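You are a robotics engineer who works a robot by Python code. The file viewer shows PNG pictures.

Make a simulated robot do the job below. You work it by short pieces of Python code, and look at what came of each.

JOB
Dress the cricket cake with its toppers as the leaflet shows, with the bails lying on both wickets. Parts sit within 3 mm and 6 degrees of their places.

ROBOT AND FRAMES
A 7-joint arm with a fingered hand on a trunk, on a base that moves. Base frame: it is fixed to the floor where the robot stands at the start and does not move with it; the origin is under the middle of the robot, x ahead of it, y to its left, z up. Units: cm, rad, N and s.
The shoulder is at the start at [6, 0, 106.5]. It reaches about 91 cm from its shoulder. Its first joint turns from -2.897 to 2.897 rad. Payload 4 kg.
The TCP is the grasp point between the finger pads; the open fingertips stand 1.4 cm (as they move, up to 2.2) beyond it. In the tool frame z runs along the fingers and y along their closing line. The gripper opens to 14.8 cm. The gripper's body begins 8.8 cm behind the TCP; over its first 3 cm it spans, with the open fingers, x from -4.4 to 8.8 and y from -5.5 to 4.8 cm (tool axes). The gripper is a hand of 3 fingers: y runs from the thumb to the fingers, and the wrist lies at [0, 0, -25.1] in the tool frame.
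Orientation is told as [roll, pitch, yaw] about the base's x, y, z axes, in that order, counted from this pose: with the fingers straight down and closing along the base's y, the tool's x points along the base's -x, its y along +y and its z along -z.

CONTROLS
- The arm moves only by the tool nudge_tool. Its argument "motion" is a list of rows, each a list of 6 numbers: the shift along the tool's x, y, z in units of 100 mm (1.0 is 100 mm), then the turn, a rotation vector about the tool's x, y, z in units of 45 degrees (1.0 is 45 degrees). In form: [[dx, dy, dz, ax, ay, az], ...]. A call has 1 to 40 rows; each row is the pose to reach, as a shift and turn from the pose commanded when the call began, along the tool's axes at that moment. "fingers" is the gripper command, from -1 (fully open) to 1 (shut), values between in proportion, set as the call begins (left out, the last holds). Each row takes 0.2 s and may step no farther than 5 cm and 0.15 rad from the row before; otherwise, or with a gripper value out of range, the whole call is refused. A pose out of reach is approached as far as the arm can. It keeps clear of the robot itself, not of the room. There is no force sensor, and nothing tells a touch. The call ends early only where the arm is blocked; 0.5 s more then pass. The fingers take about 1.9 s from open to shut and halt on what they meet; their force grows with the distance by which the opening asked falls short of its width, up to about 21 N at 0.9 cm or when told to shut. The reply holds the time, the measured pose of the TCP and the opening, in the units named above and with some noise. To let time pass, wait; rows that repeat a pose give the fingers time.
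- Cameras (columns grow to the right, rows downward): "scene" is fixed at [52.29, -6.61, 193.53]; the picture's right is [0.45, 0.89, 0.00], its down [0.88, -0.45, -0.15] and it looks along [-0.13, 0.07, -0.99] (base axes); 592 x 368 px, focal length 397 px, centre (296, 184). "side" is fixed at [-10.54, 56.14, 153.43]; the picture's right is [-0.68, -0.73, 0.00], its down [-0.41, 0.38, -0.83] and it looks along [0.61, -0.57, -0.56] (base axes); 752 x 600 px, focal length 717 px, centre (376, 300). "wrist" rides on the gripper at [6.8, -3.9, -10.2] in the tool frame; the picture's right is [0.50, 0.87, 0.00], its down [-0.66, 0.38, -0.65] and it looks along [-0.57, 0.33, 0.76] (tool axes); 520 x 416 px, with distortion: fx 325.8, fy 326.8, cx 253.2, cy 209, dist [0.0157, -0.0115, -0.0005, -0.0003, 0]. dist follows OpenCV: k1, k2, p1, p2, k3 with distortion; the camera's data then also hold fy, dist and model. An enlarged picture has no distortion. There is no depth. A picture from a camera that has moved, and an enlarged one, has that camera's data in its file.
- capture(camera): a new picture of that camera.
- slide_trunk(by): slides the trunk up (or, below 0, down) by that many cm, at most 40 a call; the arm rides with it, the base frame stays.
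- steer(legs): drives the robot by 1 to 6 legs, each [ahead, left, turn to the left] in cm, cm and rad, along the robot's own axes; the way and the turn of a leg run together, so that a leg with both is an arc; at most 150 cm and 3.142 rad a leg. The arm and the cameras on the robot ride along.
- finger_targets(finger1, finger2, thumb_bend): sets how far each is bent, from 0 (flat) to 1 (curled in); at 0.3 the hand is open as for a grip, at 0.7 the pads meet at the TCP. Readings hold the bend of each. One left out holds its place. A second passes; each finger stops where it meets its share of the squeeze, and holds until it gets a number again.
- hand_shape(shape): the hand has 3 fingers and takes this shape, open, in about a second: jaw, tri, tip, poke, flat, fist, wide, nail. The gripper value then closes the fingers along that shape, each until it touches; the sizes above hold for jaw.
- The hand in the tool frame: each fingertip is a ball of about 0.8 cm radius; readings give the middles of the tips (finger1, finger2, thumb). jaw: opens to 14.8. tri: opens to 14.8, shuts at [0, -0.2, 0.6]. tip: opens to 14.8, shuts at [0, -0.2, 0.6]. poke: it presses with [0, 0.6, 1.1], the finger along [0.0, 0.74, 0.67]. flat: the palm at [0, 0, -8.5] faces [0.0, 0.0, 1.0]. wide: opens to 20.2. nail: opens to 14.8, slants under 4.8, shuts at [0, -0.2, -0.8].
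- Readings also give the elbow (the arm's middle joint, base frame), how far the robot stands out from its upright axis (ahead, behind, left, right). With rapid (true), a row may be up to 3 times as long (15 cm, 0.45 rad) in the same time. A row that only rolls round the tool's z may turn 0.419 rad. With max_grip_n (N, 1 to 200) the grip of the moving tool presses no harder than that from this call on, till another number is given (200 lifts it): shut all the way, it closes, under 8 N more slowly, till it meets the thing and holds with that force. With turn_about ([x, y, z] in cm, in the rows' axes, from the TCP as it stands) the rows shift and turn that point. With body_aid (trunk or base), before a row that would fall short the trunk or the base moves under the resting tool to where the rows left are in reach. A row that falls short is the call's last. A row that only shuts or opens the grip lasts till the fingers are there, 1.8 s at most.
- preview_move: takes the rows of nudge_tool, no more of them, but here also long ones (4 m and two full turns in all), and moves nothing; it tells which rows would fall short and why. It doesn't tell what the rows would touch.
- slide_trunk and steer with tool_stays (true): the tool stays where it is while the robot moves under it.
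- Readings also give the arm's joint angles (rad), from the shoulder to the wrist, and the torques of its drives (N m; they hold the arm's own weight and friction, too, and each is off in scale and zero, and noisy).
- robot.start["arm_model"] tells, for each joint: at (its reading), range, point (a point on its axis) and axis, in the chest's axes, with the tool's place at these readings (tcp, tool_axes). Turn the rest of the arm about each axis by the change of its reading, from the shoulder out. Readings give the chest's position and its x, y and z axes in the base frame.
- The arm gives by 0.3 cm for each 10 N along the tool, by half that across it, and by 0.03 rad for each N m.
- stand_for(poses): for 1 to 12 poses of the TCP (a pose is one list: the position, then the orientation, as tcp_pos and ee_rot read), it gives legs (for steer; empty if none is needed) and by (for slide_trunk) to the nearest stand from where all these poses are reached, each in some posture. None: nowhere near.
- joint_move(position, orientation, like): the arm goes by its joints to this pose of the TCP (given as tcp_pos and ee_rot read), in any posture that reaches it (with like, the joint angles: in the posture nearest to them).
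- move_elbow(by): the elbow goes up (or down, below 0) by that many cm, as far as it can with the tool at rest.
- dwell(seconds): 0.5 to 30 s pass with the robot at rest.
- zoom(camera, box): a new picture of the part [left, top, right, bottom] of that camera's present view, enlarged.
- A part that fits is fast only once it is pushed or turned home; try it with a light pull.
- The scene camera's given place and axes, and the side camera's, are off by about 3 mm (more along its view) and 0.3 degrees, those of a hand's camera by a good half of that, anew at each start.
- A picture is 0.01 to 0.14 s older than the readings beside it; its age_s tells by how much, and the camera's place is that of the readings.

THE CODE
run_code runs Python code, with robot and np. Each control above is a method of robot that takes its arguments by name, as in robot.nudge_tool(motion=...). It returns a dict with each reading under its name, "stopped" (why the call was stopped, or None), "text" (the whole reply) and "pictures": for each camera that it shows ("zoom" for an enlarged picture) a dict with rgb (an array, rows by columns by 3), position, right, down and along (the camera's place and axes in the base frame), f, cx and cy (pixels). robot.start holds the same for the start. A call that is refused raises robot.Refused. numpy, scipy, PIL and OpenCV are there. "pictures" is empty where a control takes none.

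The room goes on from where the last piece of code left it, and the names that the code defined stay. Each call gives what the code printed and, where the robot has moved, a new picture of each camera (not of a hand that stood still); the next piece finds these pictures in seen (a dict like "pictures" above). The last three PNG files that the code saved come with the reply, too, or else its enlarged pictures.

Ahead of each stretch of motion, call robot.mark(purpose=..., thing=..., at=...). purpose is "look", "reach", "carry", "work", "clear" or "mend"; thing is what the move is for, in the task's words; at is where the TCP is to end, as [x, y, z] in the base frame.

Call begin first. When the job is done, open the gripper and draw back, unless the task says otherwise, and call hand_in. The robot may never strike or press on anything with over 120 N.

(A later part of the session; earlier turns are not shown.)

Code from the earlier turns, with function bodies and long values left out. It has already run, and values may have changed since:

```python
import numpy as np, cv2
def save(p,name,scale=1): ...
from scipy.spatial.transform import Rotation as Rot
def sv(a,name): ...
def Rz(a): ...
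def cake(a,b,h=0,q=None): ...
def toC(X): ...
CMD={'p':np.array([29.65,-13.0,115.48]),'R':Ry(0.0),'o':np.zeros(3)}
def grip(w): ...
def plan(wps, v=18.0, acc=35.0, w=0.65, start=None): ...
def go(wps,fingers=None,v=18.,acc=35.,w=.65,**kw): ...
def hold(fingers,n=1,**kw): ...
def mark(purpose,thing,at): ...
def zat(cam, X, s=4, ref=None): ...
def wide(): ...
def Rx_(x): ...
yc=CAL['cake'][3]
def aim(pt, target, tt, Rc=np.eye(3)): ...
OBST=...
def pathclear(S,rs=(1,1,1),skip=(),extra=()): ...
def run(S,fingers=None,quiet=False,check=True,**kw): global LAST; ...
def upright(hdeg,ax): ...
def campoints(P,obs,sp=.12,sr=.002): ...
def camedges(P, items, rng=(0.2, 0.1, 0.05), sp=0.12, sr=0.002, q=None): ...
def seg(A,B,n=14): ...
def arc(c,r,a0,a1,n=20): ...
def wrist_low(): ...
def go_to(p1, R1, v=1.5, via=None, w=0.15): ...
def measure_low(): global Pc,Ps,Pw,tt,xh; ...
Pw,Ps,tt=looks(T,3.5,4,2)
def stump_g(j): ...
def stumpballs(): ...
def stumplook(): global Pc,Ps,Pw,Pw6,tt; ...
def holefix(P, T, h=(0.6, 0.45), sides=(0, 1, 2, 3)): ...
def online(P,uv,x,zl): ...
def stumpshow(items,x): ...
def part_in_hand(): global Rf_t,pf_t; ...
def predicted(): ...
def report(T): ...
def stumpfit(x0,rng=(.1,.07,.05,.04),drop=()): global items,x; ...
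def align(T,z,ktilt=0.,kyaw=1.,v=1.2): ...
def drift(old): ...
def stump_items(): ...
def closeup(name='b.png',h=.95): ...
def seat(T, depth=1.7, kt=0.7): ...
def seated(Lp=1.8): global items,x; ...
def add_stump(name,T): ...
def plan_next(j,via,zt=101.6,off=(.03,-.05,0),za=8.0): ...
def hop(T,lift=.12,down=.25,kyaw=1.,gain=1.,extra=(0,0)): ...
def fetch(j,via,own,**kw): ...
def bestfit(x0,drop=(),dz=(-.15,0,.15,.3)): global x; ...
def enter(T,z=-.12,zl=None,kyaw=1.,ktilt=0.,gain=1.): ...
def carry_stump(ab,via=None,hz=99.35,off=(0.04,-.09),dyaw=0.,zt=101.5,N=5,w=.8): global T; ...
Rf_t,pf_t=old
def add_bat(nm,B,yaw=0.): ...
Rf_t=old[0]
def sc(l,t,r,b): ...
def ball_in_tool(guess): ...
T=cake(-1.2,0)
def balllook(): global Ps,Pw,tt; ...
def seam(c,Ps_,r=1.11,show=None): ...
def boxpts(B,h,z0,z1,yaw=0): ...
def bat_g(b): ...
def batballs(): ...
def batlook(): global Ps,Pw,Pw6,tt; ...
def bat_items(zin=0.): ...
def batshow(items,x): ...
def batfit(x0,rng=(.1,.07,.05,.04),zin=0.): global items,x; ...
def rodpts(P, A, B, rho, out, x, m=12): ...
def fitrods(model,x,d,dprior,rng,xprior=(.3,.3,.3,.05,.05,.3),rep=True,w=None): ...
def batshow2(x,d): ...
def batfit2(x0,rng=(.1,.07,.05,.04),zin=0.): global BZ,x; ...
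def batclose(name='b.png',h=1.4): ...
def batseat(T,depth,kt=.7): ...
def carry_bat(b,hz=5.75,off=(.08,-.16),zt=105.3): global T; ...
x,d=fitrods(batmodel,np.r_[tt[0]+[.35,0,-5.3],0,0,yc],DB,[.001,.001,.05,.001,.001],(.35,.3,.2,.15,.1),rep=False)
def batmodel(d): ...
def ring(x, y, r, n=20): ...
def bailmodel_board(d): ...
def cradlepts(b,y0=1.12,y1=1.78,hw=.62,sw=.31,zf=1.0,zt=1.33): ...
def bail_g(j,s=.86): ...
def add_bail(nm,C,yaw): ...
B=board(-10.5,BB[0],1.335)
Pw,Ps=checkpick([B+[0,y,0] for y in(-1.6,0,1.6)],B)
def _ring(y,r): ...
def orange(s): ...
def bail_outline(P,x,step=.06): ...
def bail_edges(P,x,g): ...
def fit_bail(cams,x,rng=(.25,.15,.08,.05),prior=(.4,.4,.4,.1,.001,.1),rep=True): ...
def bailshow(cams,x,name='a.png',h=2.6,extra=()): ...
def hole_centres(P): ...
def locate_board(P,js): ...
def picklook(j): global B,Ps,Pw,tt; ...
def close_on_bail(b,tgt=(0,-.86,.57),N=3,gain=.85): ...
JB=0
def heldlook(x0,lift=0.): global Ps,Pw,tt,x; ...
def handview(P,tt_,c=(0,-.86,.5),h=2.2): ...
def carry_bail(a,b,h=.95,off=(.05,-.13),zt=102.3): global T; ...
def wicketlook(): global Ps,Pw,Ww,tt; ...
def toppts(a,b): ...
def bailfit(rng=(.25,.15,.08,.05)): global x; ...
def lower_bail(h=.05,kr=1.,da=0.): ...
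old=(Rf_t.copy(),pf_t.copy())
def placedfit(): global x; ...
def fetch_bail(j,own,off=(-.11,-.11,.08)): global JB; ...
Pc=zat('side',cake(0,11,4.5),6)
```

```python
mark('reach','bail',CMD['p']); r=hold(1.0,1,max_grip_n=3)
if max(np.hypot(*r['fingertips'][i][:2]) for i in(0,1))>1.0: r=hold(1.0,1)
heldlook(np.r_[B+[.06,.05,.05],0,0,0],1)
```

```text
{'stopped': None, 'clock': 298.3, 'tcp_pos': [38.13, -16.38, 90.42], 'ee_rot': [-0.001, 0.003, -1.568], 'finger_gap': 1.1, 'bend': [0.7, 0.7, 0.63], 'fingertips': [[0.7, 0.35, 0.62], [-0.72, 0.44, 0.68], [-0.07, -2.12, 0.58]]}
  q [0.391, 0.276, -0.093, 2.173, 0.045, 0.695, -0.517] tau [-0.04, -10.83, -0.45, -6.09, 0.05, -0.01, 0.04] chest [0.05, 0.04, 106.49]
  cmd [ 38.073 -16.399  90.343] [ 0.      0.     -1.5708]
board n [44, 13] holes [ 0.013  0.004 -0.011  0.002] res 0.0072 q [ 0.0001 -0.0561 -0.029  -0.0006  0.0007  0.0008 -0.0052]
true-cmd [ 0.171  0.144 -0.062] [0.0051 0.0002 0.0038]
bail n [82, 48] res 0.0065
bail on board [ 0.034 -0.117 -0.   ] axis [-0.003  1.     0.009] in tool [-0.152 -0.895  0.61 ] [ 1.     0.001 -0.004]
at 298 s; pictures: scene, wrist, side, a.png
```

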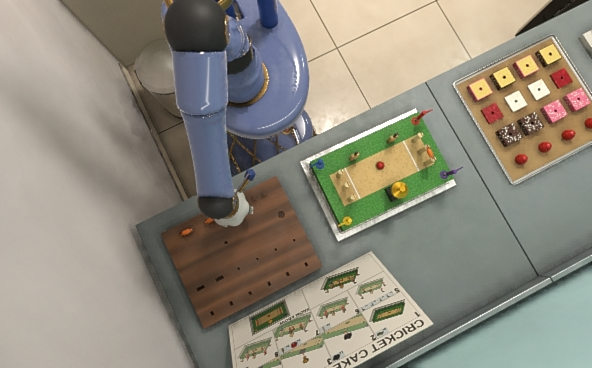

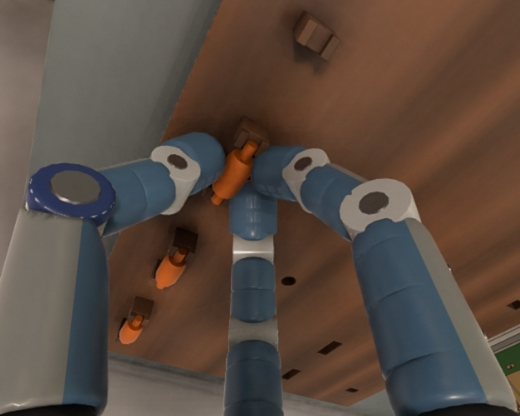

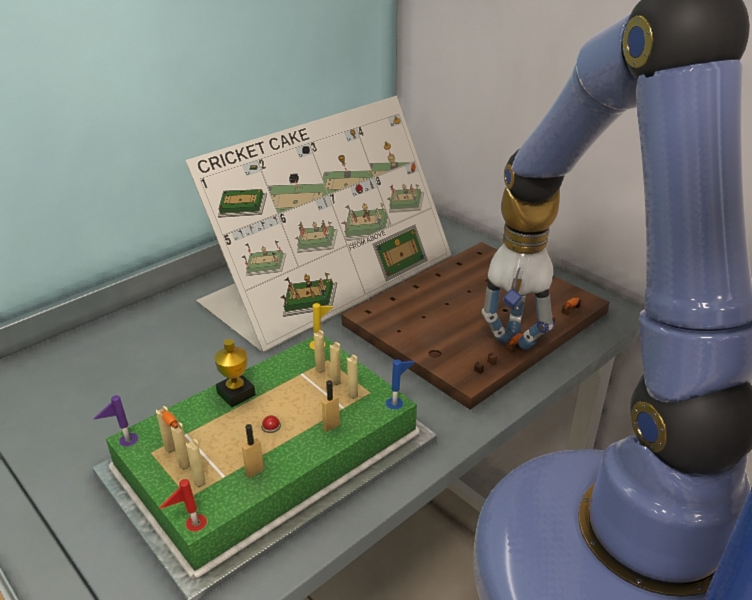

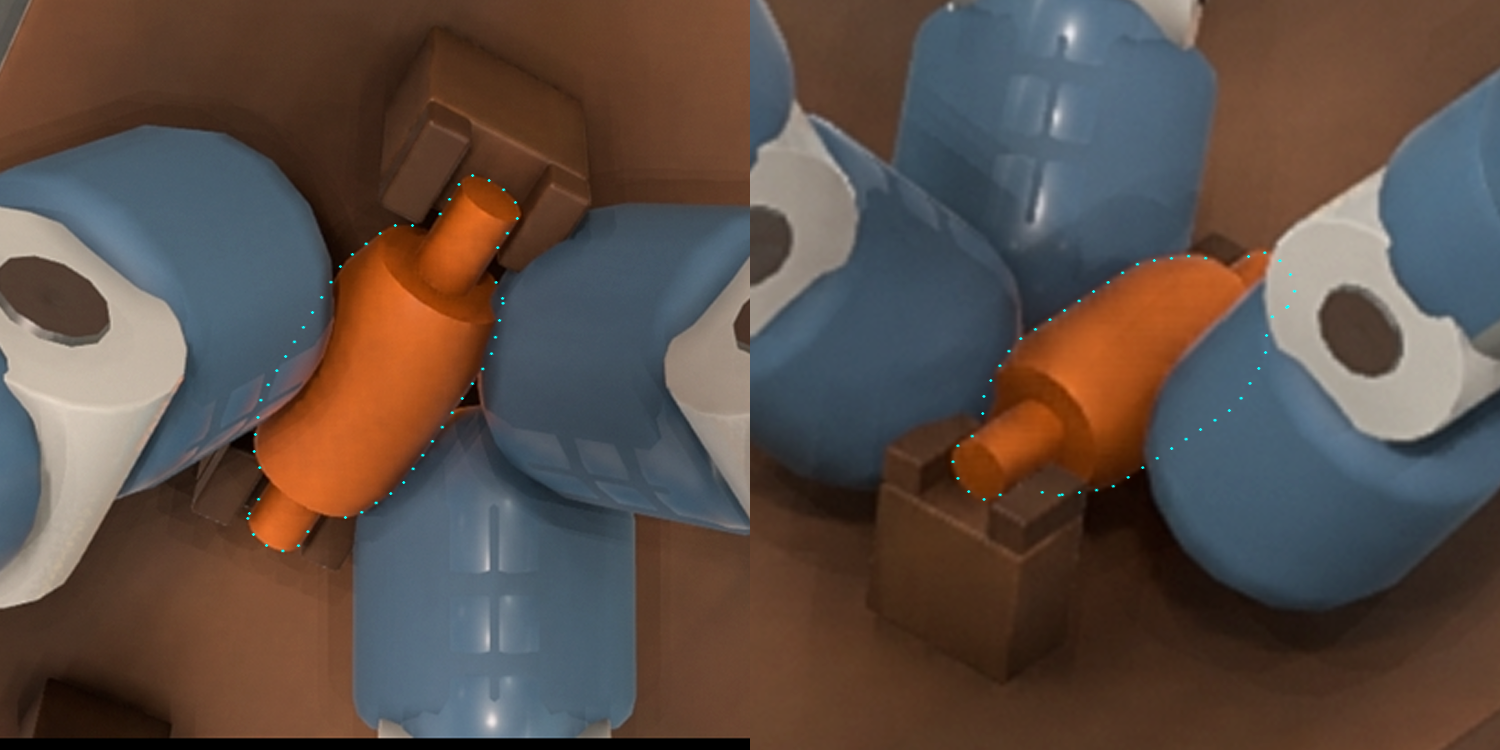

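```python
def liftcheck(at):
    global old
    old=(Rf_t.copy(),pf_t.copy()); Pw_old=Pw; tt_old=tt
    mark('carry','bail',at); r=go([dict(p=CMD['p']+[0,0,.8])],v=2,acc=6,quiet=True)
    x0=x.copy(); x0[2]+=.8; heldlook(x0,1); drift(old)
    sv(np.hstack([handview(Pw_old,tt_old),handview(Pw,tt)])*1.2,'b.png')
liftcheck(cake(-1.7,11-.86,6.5))
```

```text
board n [51, 18] holes [ 0.007  0.004 -0.011  0.001] res 0.007 q [ 0.0902 -0.1178  0.0193 -0.      0.0007  0.0006 -0.0059]
true-cmd [ 0.116  0.083 -0.034] [ 0.0061 -0.0003  0.0039]
bail n [74, 58] res 0.007
bail on board [-0.011 -0.278  0.773] axis [0.051 0.999 0.003] in tool [-0.254 -0.886  0.665] [0.998 0.055 0.003]
in-hand drift: tip [-0.102  0.009  0.054] rot [ 0.0003 -0.0067  0.0543] axis [ 0.003  0.    -1.   ] gap 1.1 [[0.52, 0.34, 0.63], [-0.72, 0.3, 0.51], [-0.07, -2.12, 0.58]] 299.4
at 299 s; pictures: scene, wrist, side, a.png, b.png
```

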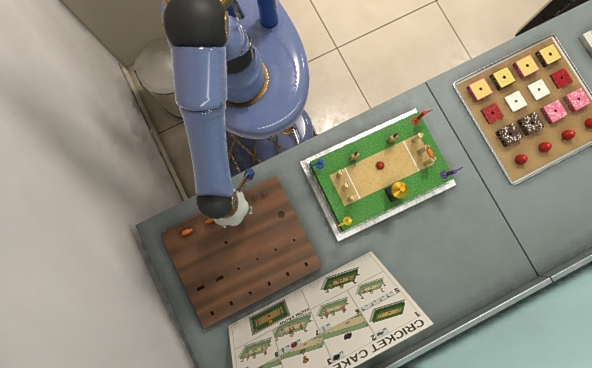

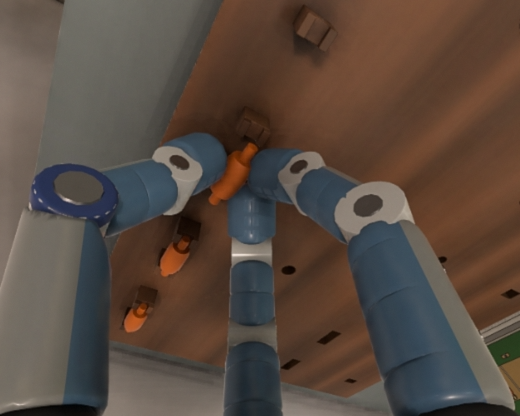

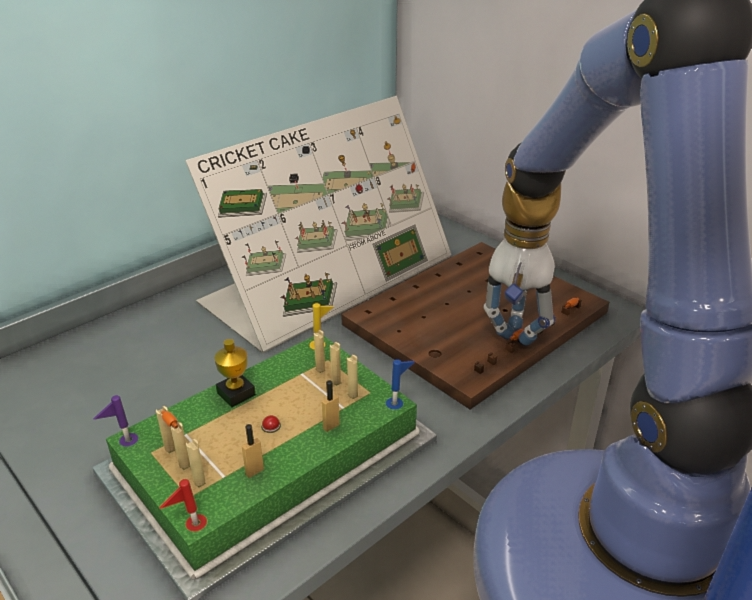

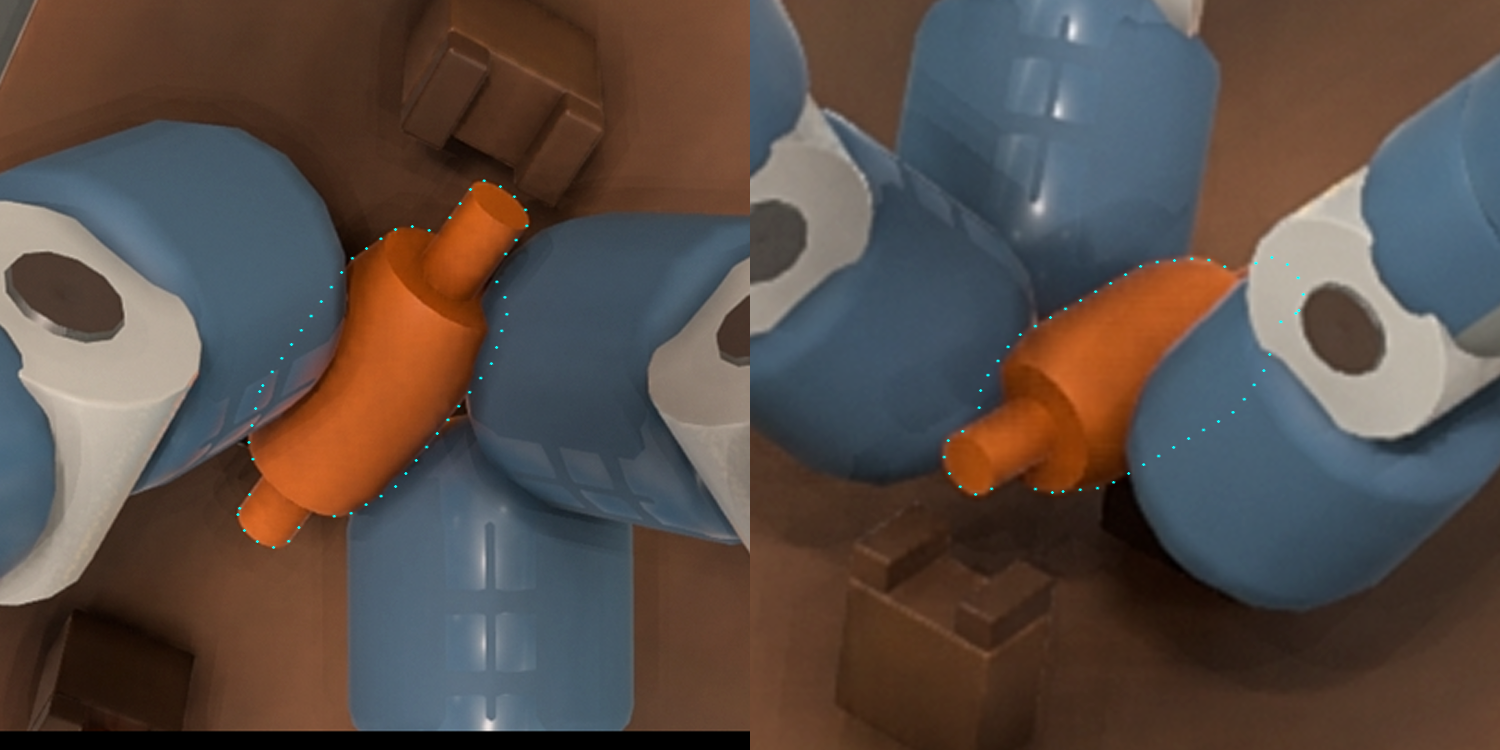

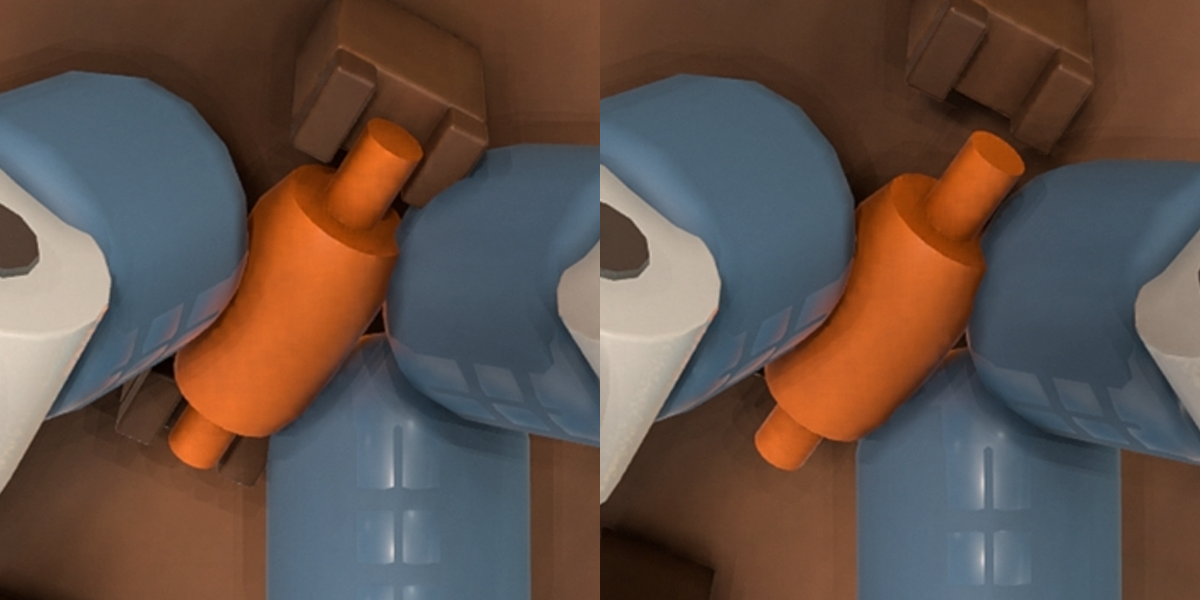

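```python
liftcheck(cake(-1.7,11-.86,6.5))
```

```text
board n [58, 20] holes [ 0.012  0.005 -0.006  0.003] res 0.0056 q [-0.0788 -0.0314 -0.0693 -0.0008  0.0016 -0.0003 -0.0057]
true-cmd [ 0.128  0.2   -0.006] [ 0.0052 -0.0001  0.0034]
bail n [77, 55] res 0.0056
bail on board [-0.01  -0.157  1.622] axis [0.046 0.999 0.015] in tool [-0.249 -0.896  0.644] [ 0.999  0.049 -0.01 ]
in-hand drift: tip [ 0.004 -0.011 -0.021] rot [-0.0008  0.0124 -0.0057] axis [-0.01  -0.001 -1.   ] gap 1.1 [[0.52, 0.34, 0.63], [-0.72, 0.3, 0.51], [-0.07, -2.12, 0.58]] 300.5
at 301 s; pictures: scene, wrist, side, a.png, b.png
```

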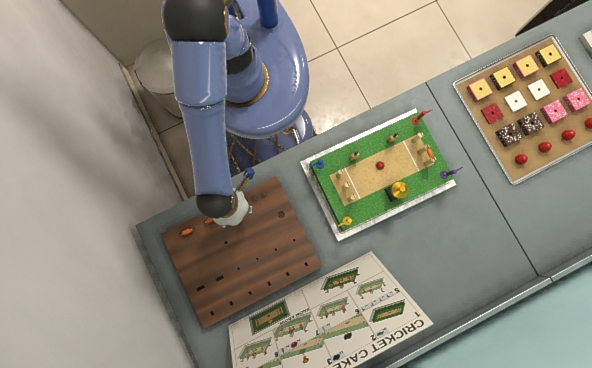

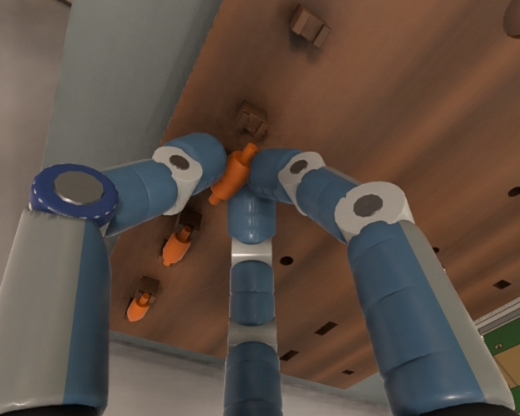

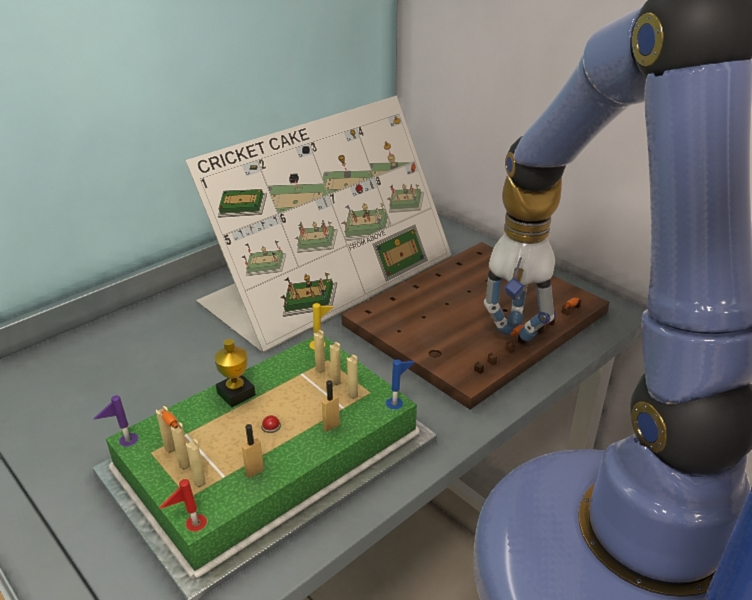

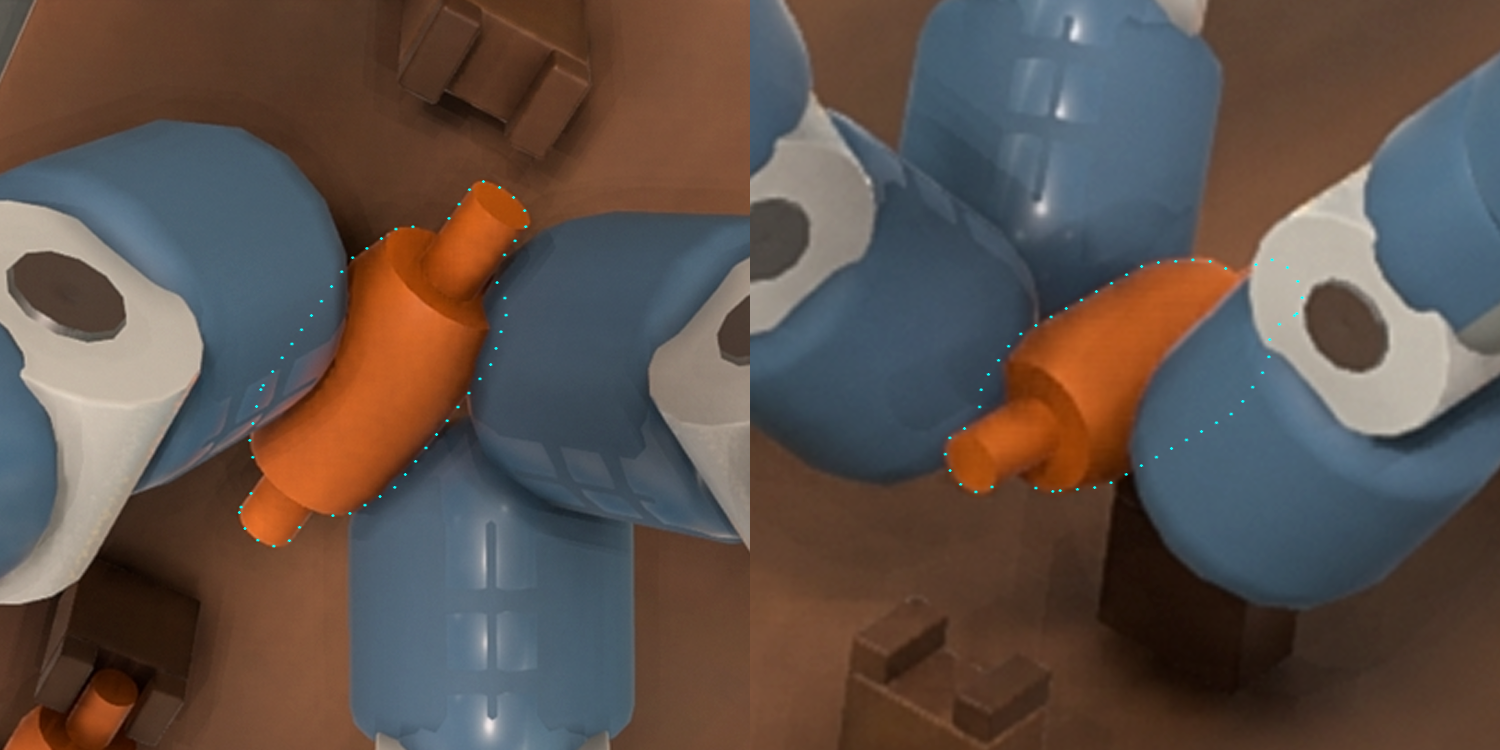

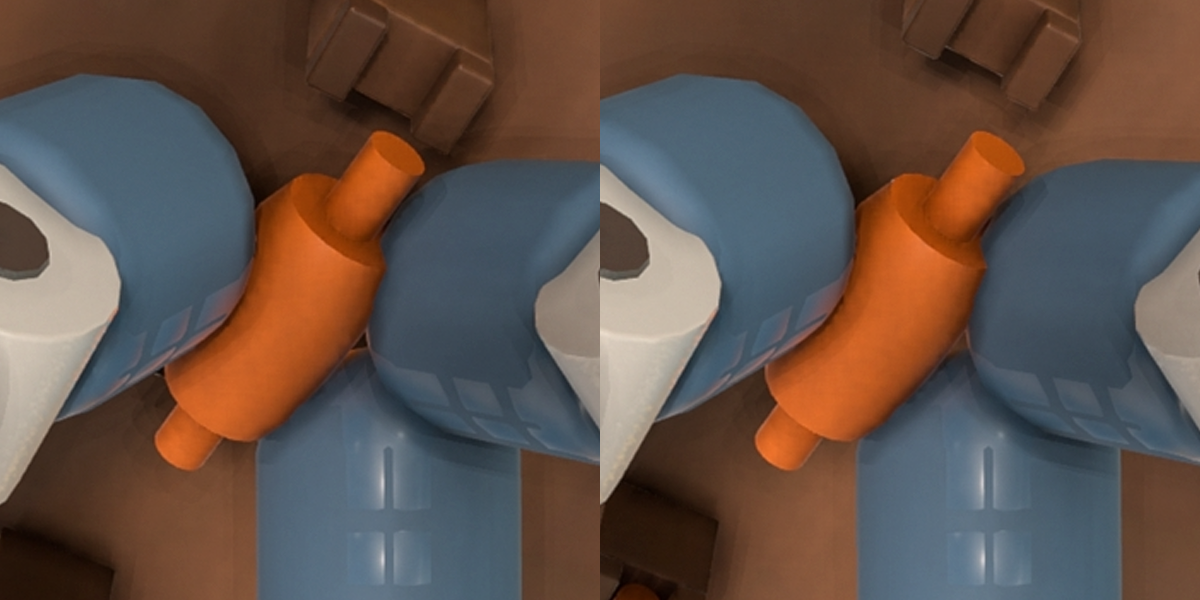

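```python
OBST.pop('bl1')
r=carry_bail(-1.7,11,off=(-.08,-.12))
old=(Rf_t.copy(),pf_t.copy()); wicketlook(); e=bailfit(); drift(old)
```

```text
axis at target [1.   0.   0.01]
22 {'s5': (2.5, 'th0', 11.5), 's4': (2.54, 'f10', 12.0), 'cb1': (2.88, 'bail', 13.5), 's1': (0.26, 'bail', 22.0), 's2': (0.16, 'bail', 22.0), 'wb0': (0.55, 'bail', 22.0), 's0': (2.46, 'f10.75', 22.0), 'cb0': (2.56, 'f21.25', 22.0)}
{'stopped': None, 'clock': 305.2, 'tcp_pos': [44.99, 32.48, 99.66], 'ee_rot': [-0.002, 0.001, -3.12], 'finger_gap': 1.09, 'bend': [0.7, 0.7, 0.64], 'fingertips': [[0.52, 0.34, 0.63], [-0.72, 0.3, 0.51], [0.01, -2.02, 0.62]]}
  q [-0.536, 0.51, 0.225, 1.478, -0.117, 1.166, 2.328] tau [-0.18, -15.89, 0.75, -8.08, 0.08, -0.14, 0.01] chest [0.06, 0.06, 106.47]
  cmd [44.814 32.296 99.68 ] [ 0.      0.     -3.1213]
locate n 210 med err 0.0086 q [-0.0327  0.0199  0.064  -0.0015 -0.0015 -0.0039]
true-cmd [0.116 0.174 0.029] [0.0053 0.0024 0.001 ]
bail n [73, 60] res 0.0075
bail error [0.018 0.032 0.934] axis [ 1.     -0.0039 -0.0039]
in-hand drift: tip [-0.014  0.026  0.051] rot [ 0.0006 -0.0109  0.0048] axis [ 0.001 -0.    -1.   ] gap 1.09 [[0.52, 0.34, 0.63], [-0.72, 0.3, 0.51], [0.01, -2.02, 0.62]] 305.2
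at 305 s; pictures: scene, wrist, side, a.png
```

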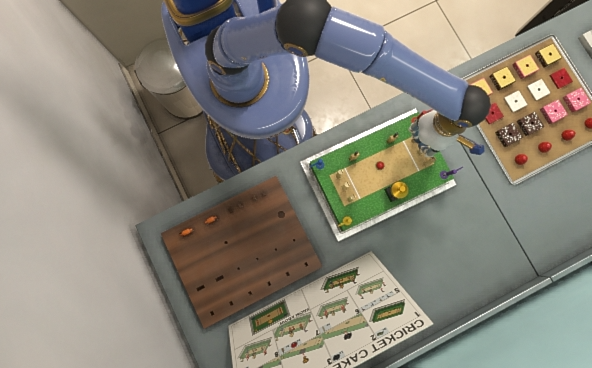

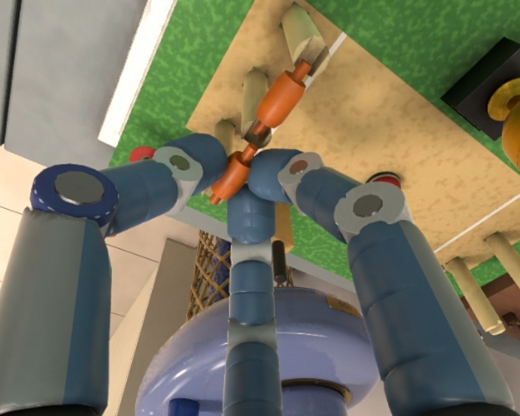

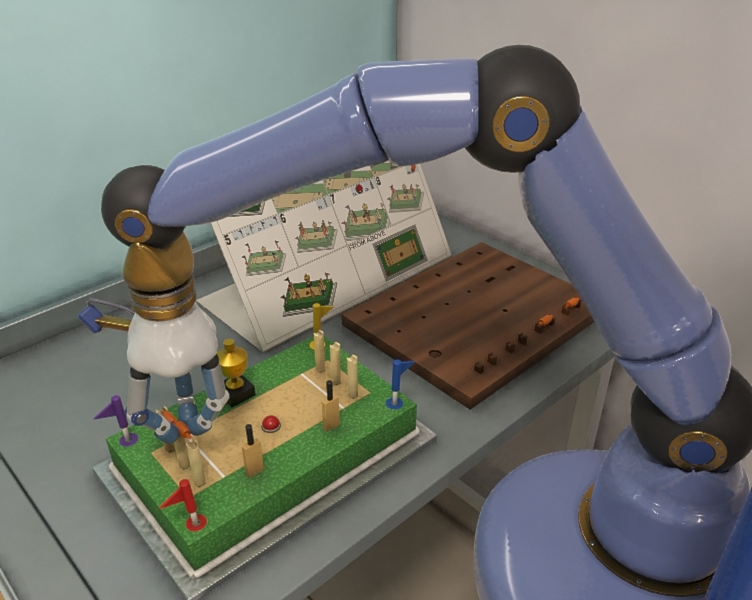

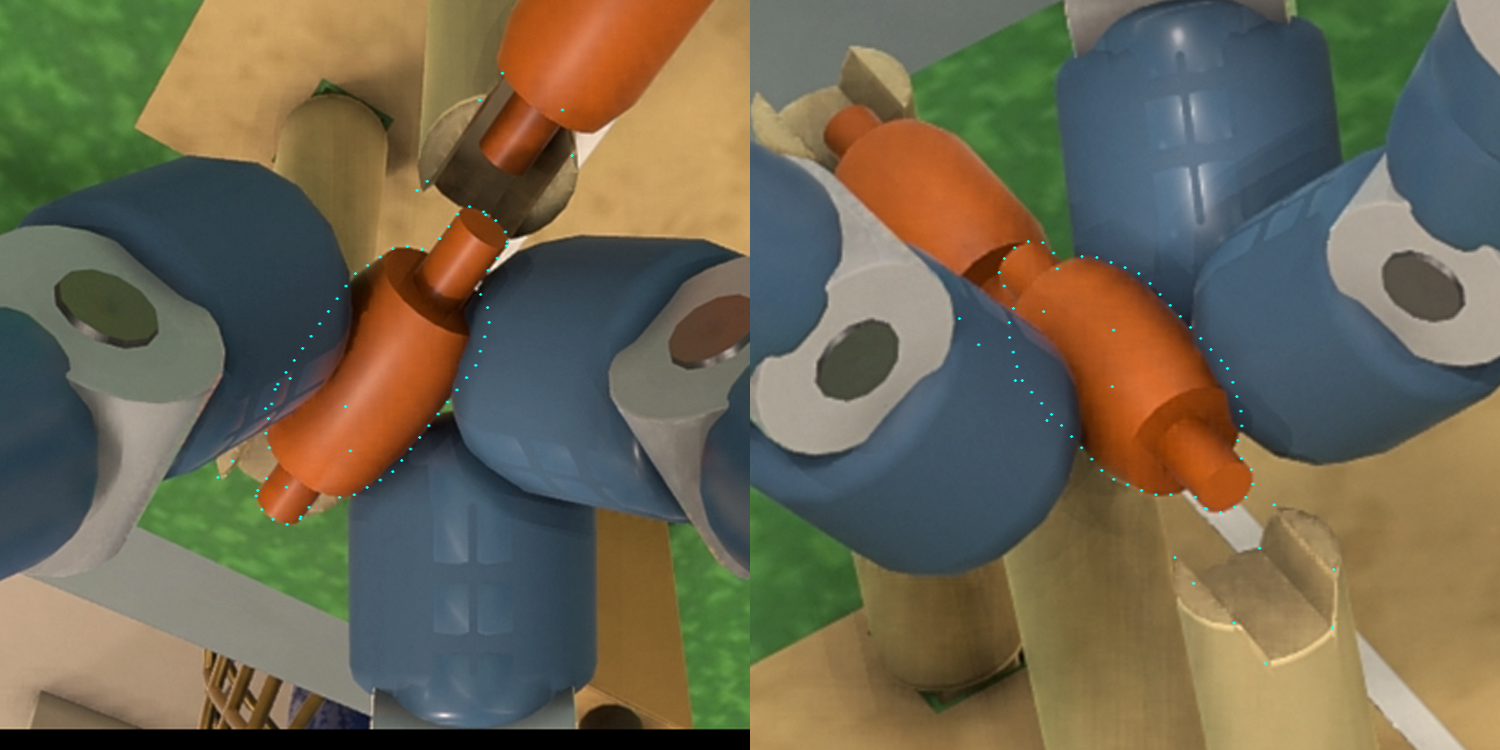

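```python
old=(Rf_t.copy(),pf_t.copy()); r=lower_bail(.05,da=-.01)
wicketlook(); e=bailfit(); drift(old)
```

```text
locate n 207 med err 0.0078 q [ 0.0366  0.0557 -0.0078 -0.0021 -0.0017 -0.0029]
true-cmd [0.101 0.18  0.051] [0.0052 0.0023 0.0016]
bail n [69, 59] res 0.0091
bail error [-0.025  0.006  0.07 ] axis [ 1.     -0.0045 -0.0065]
in-hand drift: tip [ 0.001 -0.001  0.001] rot [ 0.0001 -0.0027  0.0013] axis [ 0.004  0.    -1.   ] gap 1.09 [[0.52, 0.34, 0.63], [-0.72, 0.3, 0.51], [0.01, -2.02, 0.62]] 306.7
at 307 s; pictures: scene, wrist, side, a.png
```

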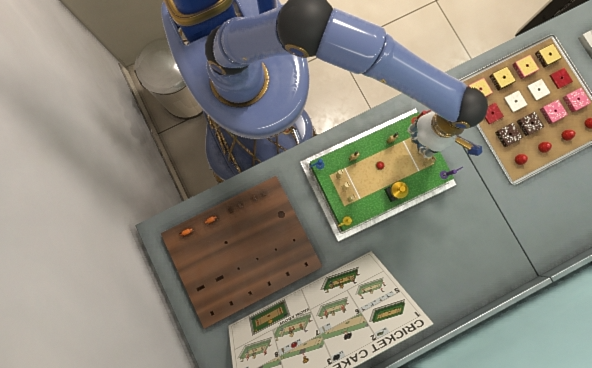

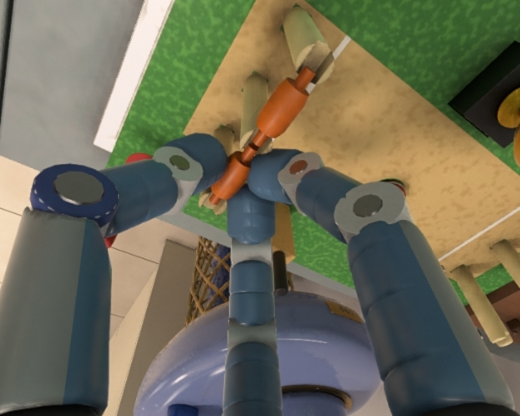

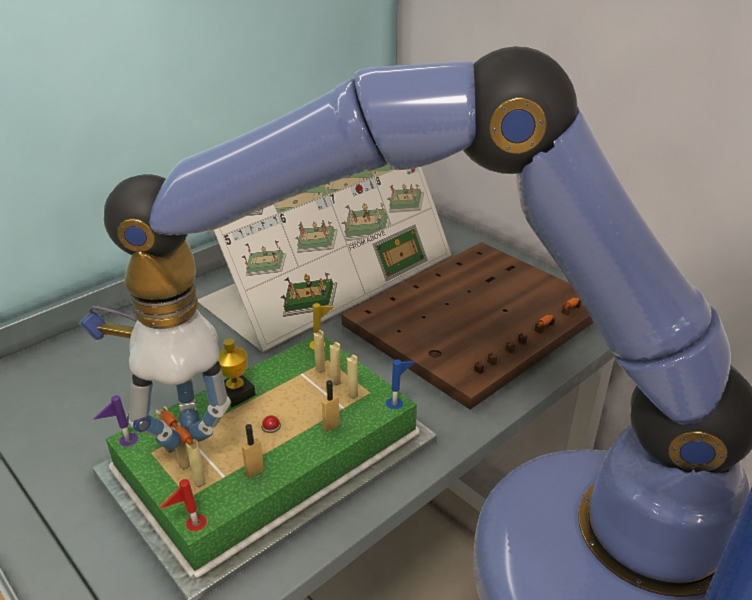

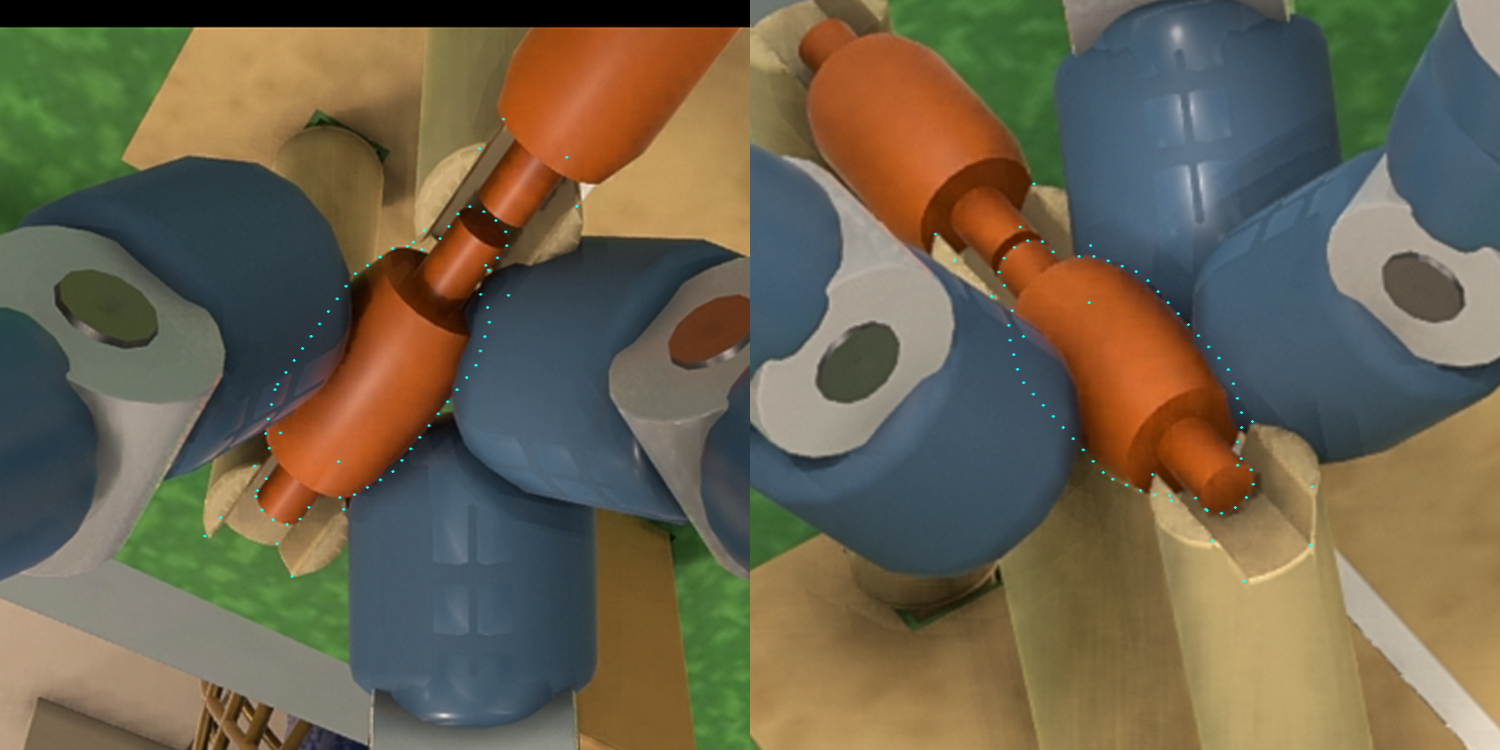

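```python
mark('clear','bail',CMD['p']+[0,0,3.5]); r=hold(grip(4.2),1)
wicketlook(); e=placedfit()
```

```text
{'stopped': None, 'clock': 308.3, 'tcp_pos': [44.88, 32.32, 98.76], 'ee_rot': [-0.002, 0.001, -3.12], 'finger_gap': 4.0, 'bend': [0.59, 0.59, 0.59], 'fingertips': [[2.54, 1.4, 0.59], [-2.47, 1.27, 0.62], [0.06, -2.85, 0.61]]}
  q [-0.536, 0.517, 0.223, 1.494, -0.117, 1.141, 2.33] tau [0.05, -15.92, 0.8, -8.12, 0.06, -0.09, 0.03] chest [0.05, 0.06, 106.47]
  cmd [44.785 32.266 98.796] [ 0.      0.     -3.1213]
locate n 176 med err 0.0089 q [ 0.0423  0.0421  0.0022 -0.0022 -0.0025 -0.0025]
true-cmd [0.101 0.187 0.024] [0.0055 0.0025 0.0007]
bail n [106, 95] res 0.0077
bail error [0.027 0.028 0.008] axis [ 0.9987  0.0499 -0.0029]
at 308 s; pictures: scene, wrist, side, a.png
```

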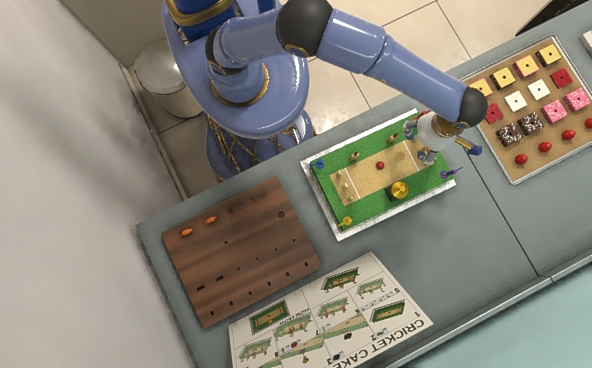

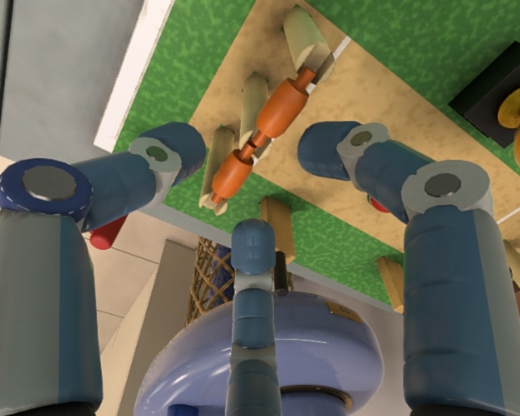

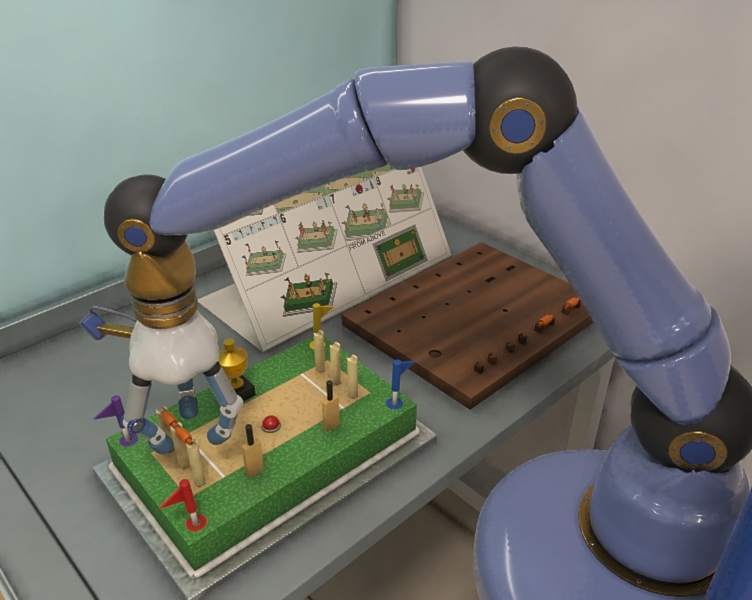

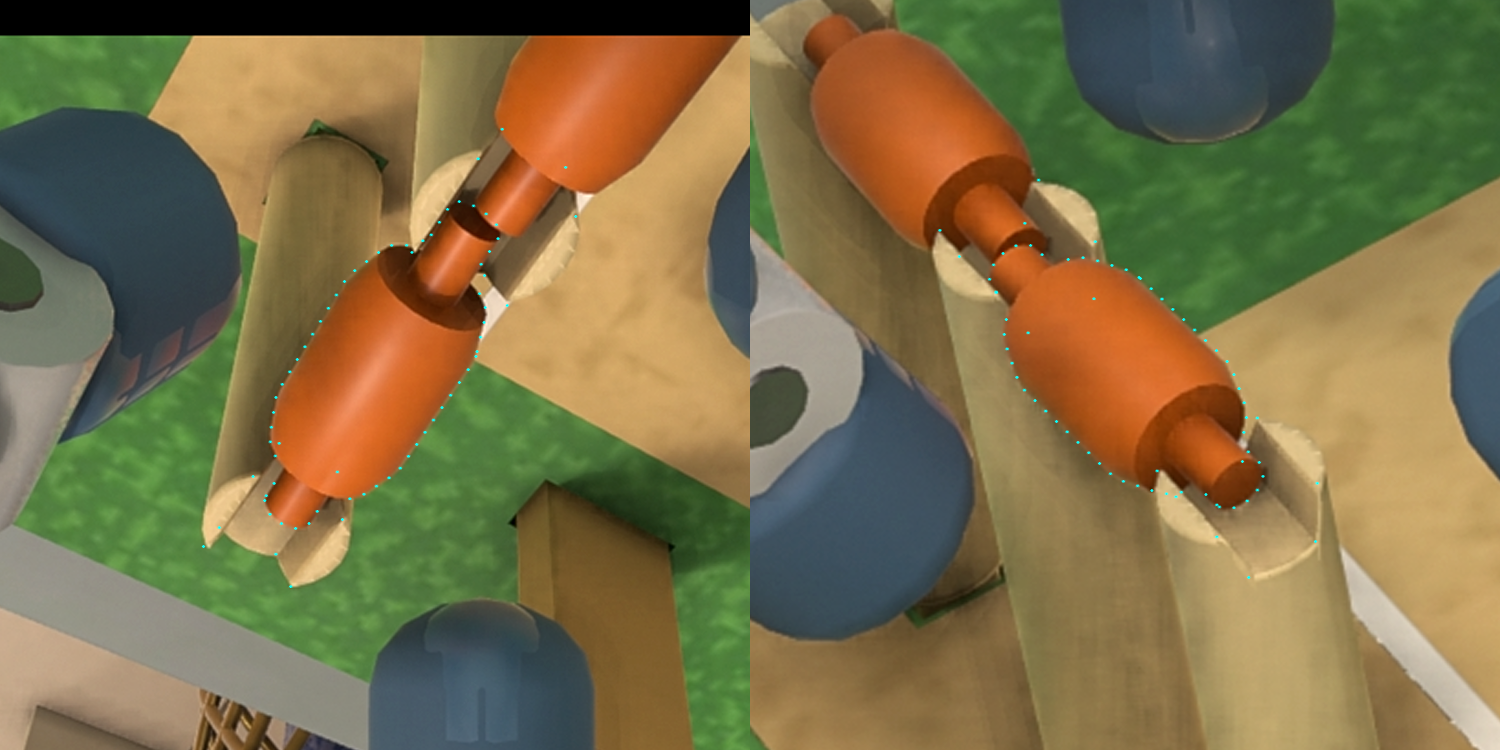

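```python
add_bail('wb1',x[:3].copy(),yc+np.pi/2)
r=fetch_bail(2,'wb1',off=(-.15,-.15,.05)); b_=picklook(2)
Pc=zat('side',cake(0,11,4.5),6); save(Pc,'b.png')
```

```text
23 {'s0': (1.68, 'f10.5', 0.0), 's1': (1.03, 'th0', 0.0), 's2': (1.1, 'th0', 0.0), 'cb0': (0.81, 'f21', 0.0), 'wb0': (0.91, 'f10', 0.0), 'wb1': (0.38, 'th0', 0.0), 'cb1': (1.77, 'th0', 8.0), 's5': (2.56, 'f20', 8.0), 's4': (2.59, 'f10', 9.0), 'blue': (2.2, 'th0', 10.0), 'bl2': (0.74, 'th0', 21.5), 'cr2': (0.85, 'f10', 23.0), 'cr3': (1.9, 'f20.5', 23.0), 'cr1': (2.12, 'f10.5', 23.0), 'bl3': (2.18, 'f20.5', 23.0)}
Traceback (most recent call last):
  File "code181", line 2, in <module>
    r=fetch_bail(2,'wb1',off=(-.15,-.15,.05)); b_=picklook(2)
  File "code174", line 6, in fetch_bail
    pc=pathclear(S,(2.85,)*3,skip=('table','cake')); print(len(S),pc); assert all(v[0]>(.4 if k in(own,'bl%d'%j) else .7) for k,v in pc.items())
                                                                              ~~~^^^^^^^^^^^^^^^^^^^^^^^^^^^^^^^^^^^^^^^^^^^^^^^^^^^^^^^^^^^^^^^
AssertionError
at 308 s; pictures: none, as the robot has not moved
```

```python
def fetch_bail(j,own,off=(-.15,-.15,.05)):
    global JB
    JB=j; g=bail_g(j)+off; p=CMD['p']; y0=CMD['o'][2]
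    S=plan([dict(p=[p[0],p[1],102.5],o=[0,0,y0],v=8,r=1.0),dict(p=[p[0]*.35+g[0]*.65,min(p[1]-10,2),102.5],o=[0,0,y0+(1.1 if p[1]>20 else .6)],r=8),dict(p=g+[0,0,6],o=[0,0,-np.pi/2],r=3.5),dict(p=g+[0,0,.4],v=7),dict(p=g,v=1.5)],v=20)
    pc=pathclear(S,(2.85,)*3,skip=('table','cake')); print(len(S),{k:v for k,v in pc.items() if v[0]<1.5}); assert all(v[0]>(.3 if v[2]==0 else .4 if k=='bl%d'%j else .7) for k,v in pc.items())
    mark('reach','bail',g); return run(S)
r=fetch_bail(2,'wb1'); b_=picklook(2)
Pc=zat('side',cake(0,11,4.5),6); save(Pc,'b.png')
```

```text
23 {'s1': (1.03, 'th0', 0.0), 's2': (1.1, 'th0', 0.0), 'cb0': (0.81, 'f21', 0.0), 'wb0': (0.91, 'f10', 0.0), 'wb1': (0.38, 'th0', 0.0), 'bl2': (0.74, 'th0', 21.5), 'cr2': (0.85, 'f10', 23.0)}
{'stopped': None, 'clock': 313.3, 'tcp_pos': [38.15, -23.35, 90.35], 'ee_rot': [0.0, 0.005, -1.573], 'finger_gap': 3.99, 'bend': [0.59, 0.59, 0.59], 'fingertips': [[2.54, 1.4, 0.59], [-2.43, 1.53, 0.6], [0.06, -2.85, 0.61]]}
  q [0.494, 0.361, -0.161, 2.04, 0.087, 0.747, -0.705] tau [0.0, -11.82, -0.72, -6.69, 0.12, -0.08, 0.01] chest [0.04, 0.04, 106.47]
  cmd [ 38.045 -23.439  90.313] [ 0.      0.     -1.5708]
board n [97, 30] holes [] res 0.0064 q [ 0.1418  0.0809 -0.0047 -0.0002  0.0016 -0.     -0.    ]
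true-cmd [ 0.125  0.158 -0.002] [ 0.0027  0.0019 -0.0034]
bail in tool [-0.014 -0.841  0.642] axis [ 1.    -0.003  0.003]
at 313 s; pictures: scene, wrist, side, a.png, b.png
```

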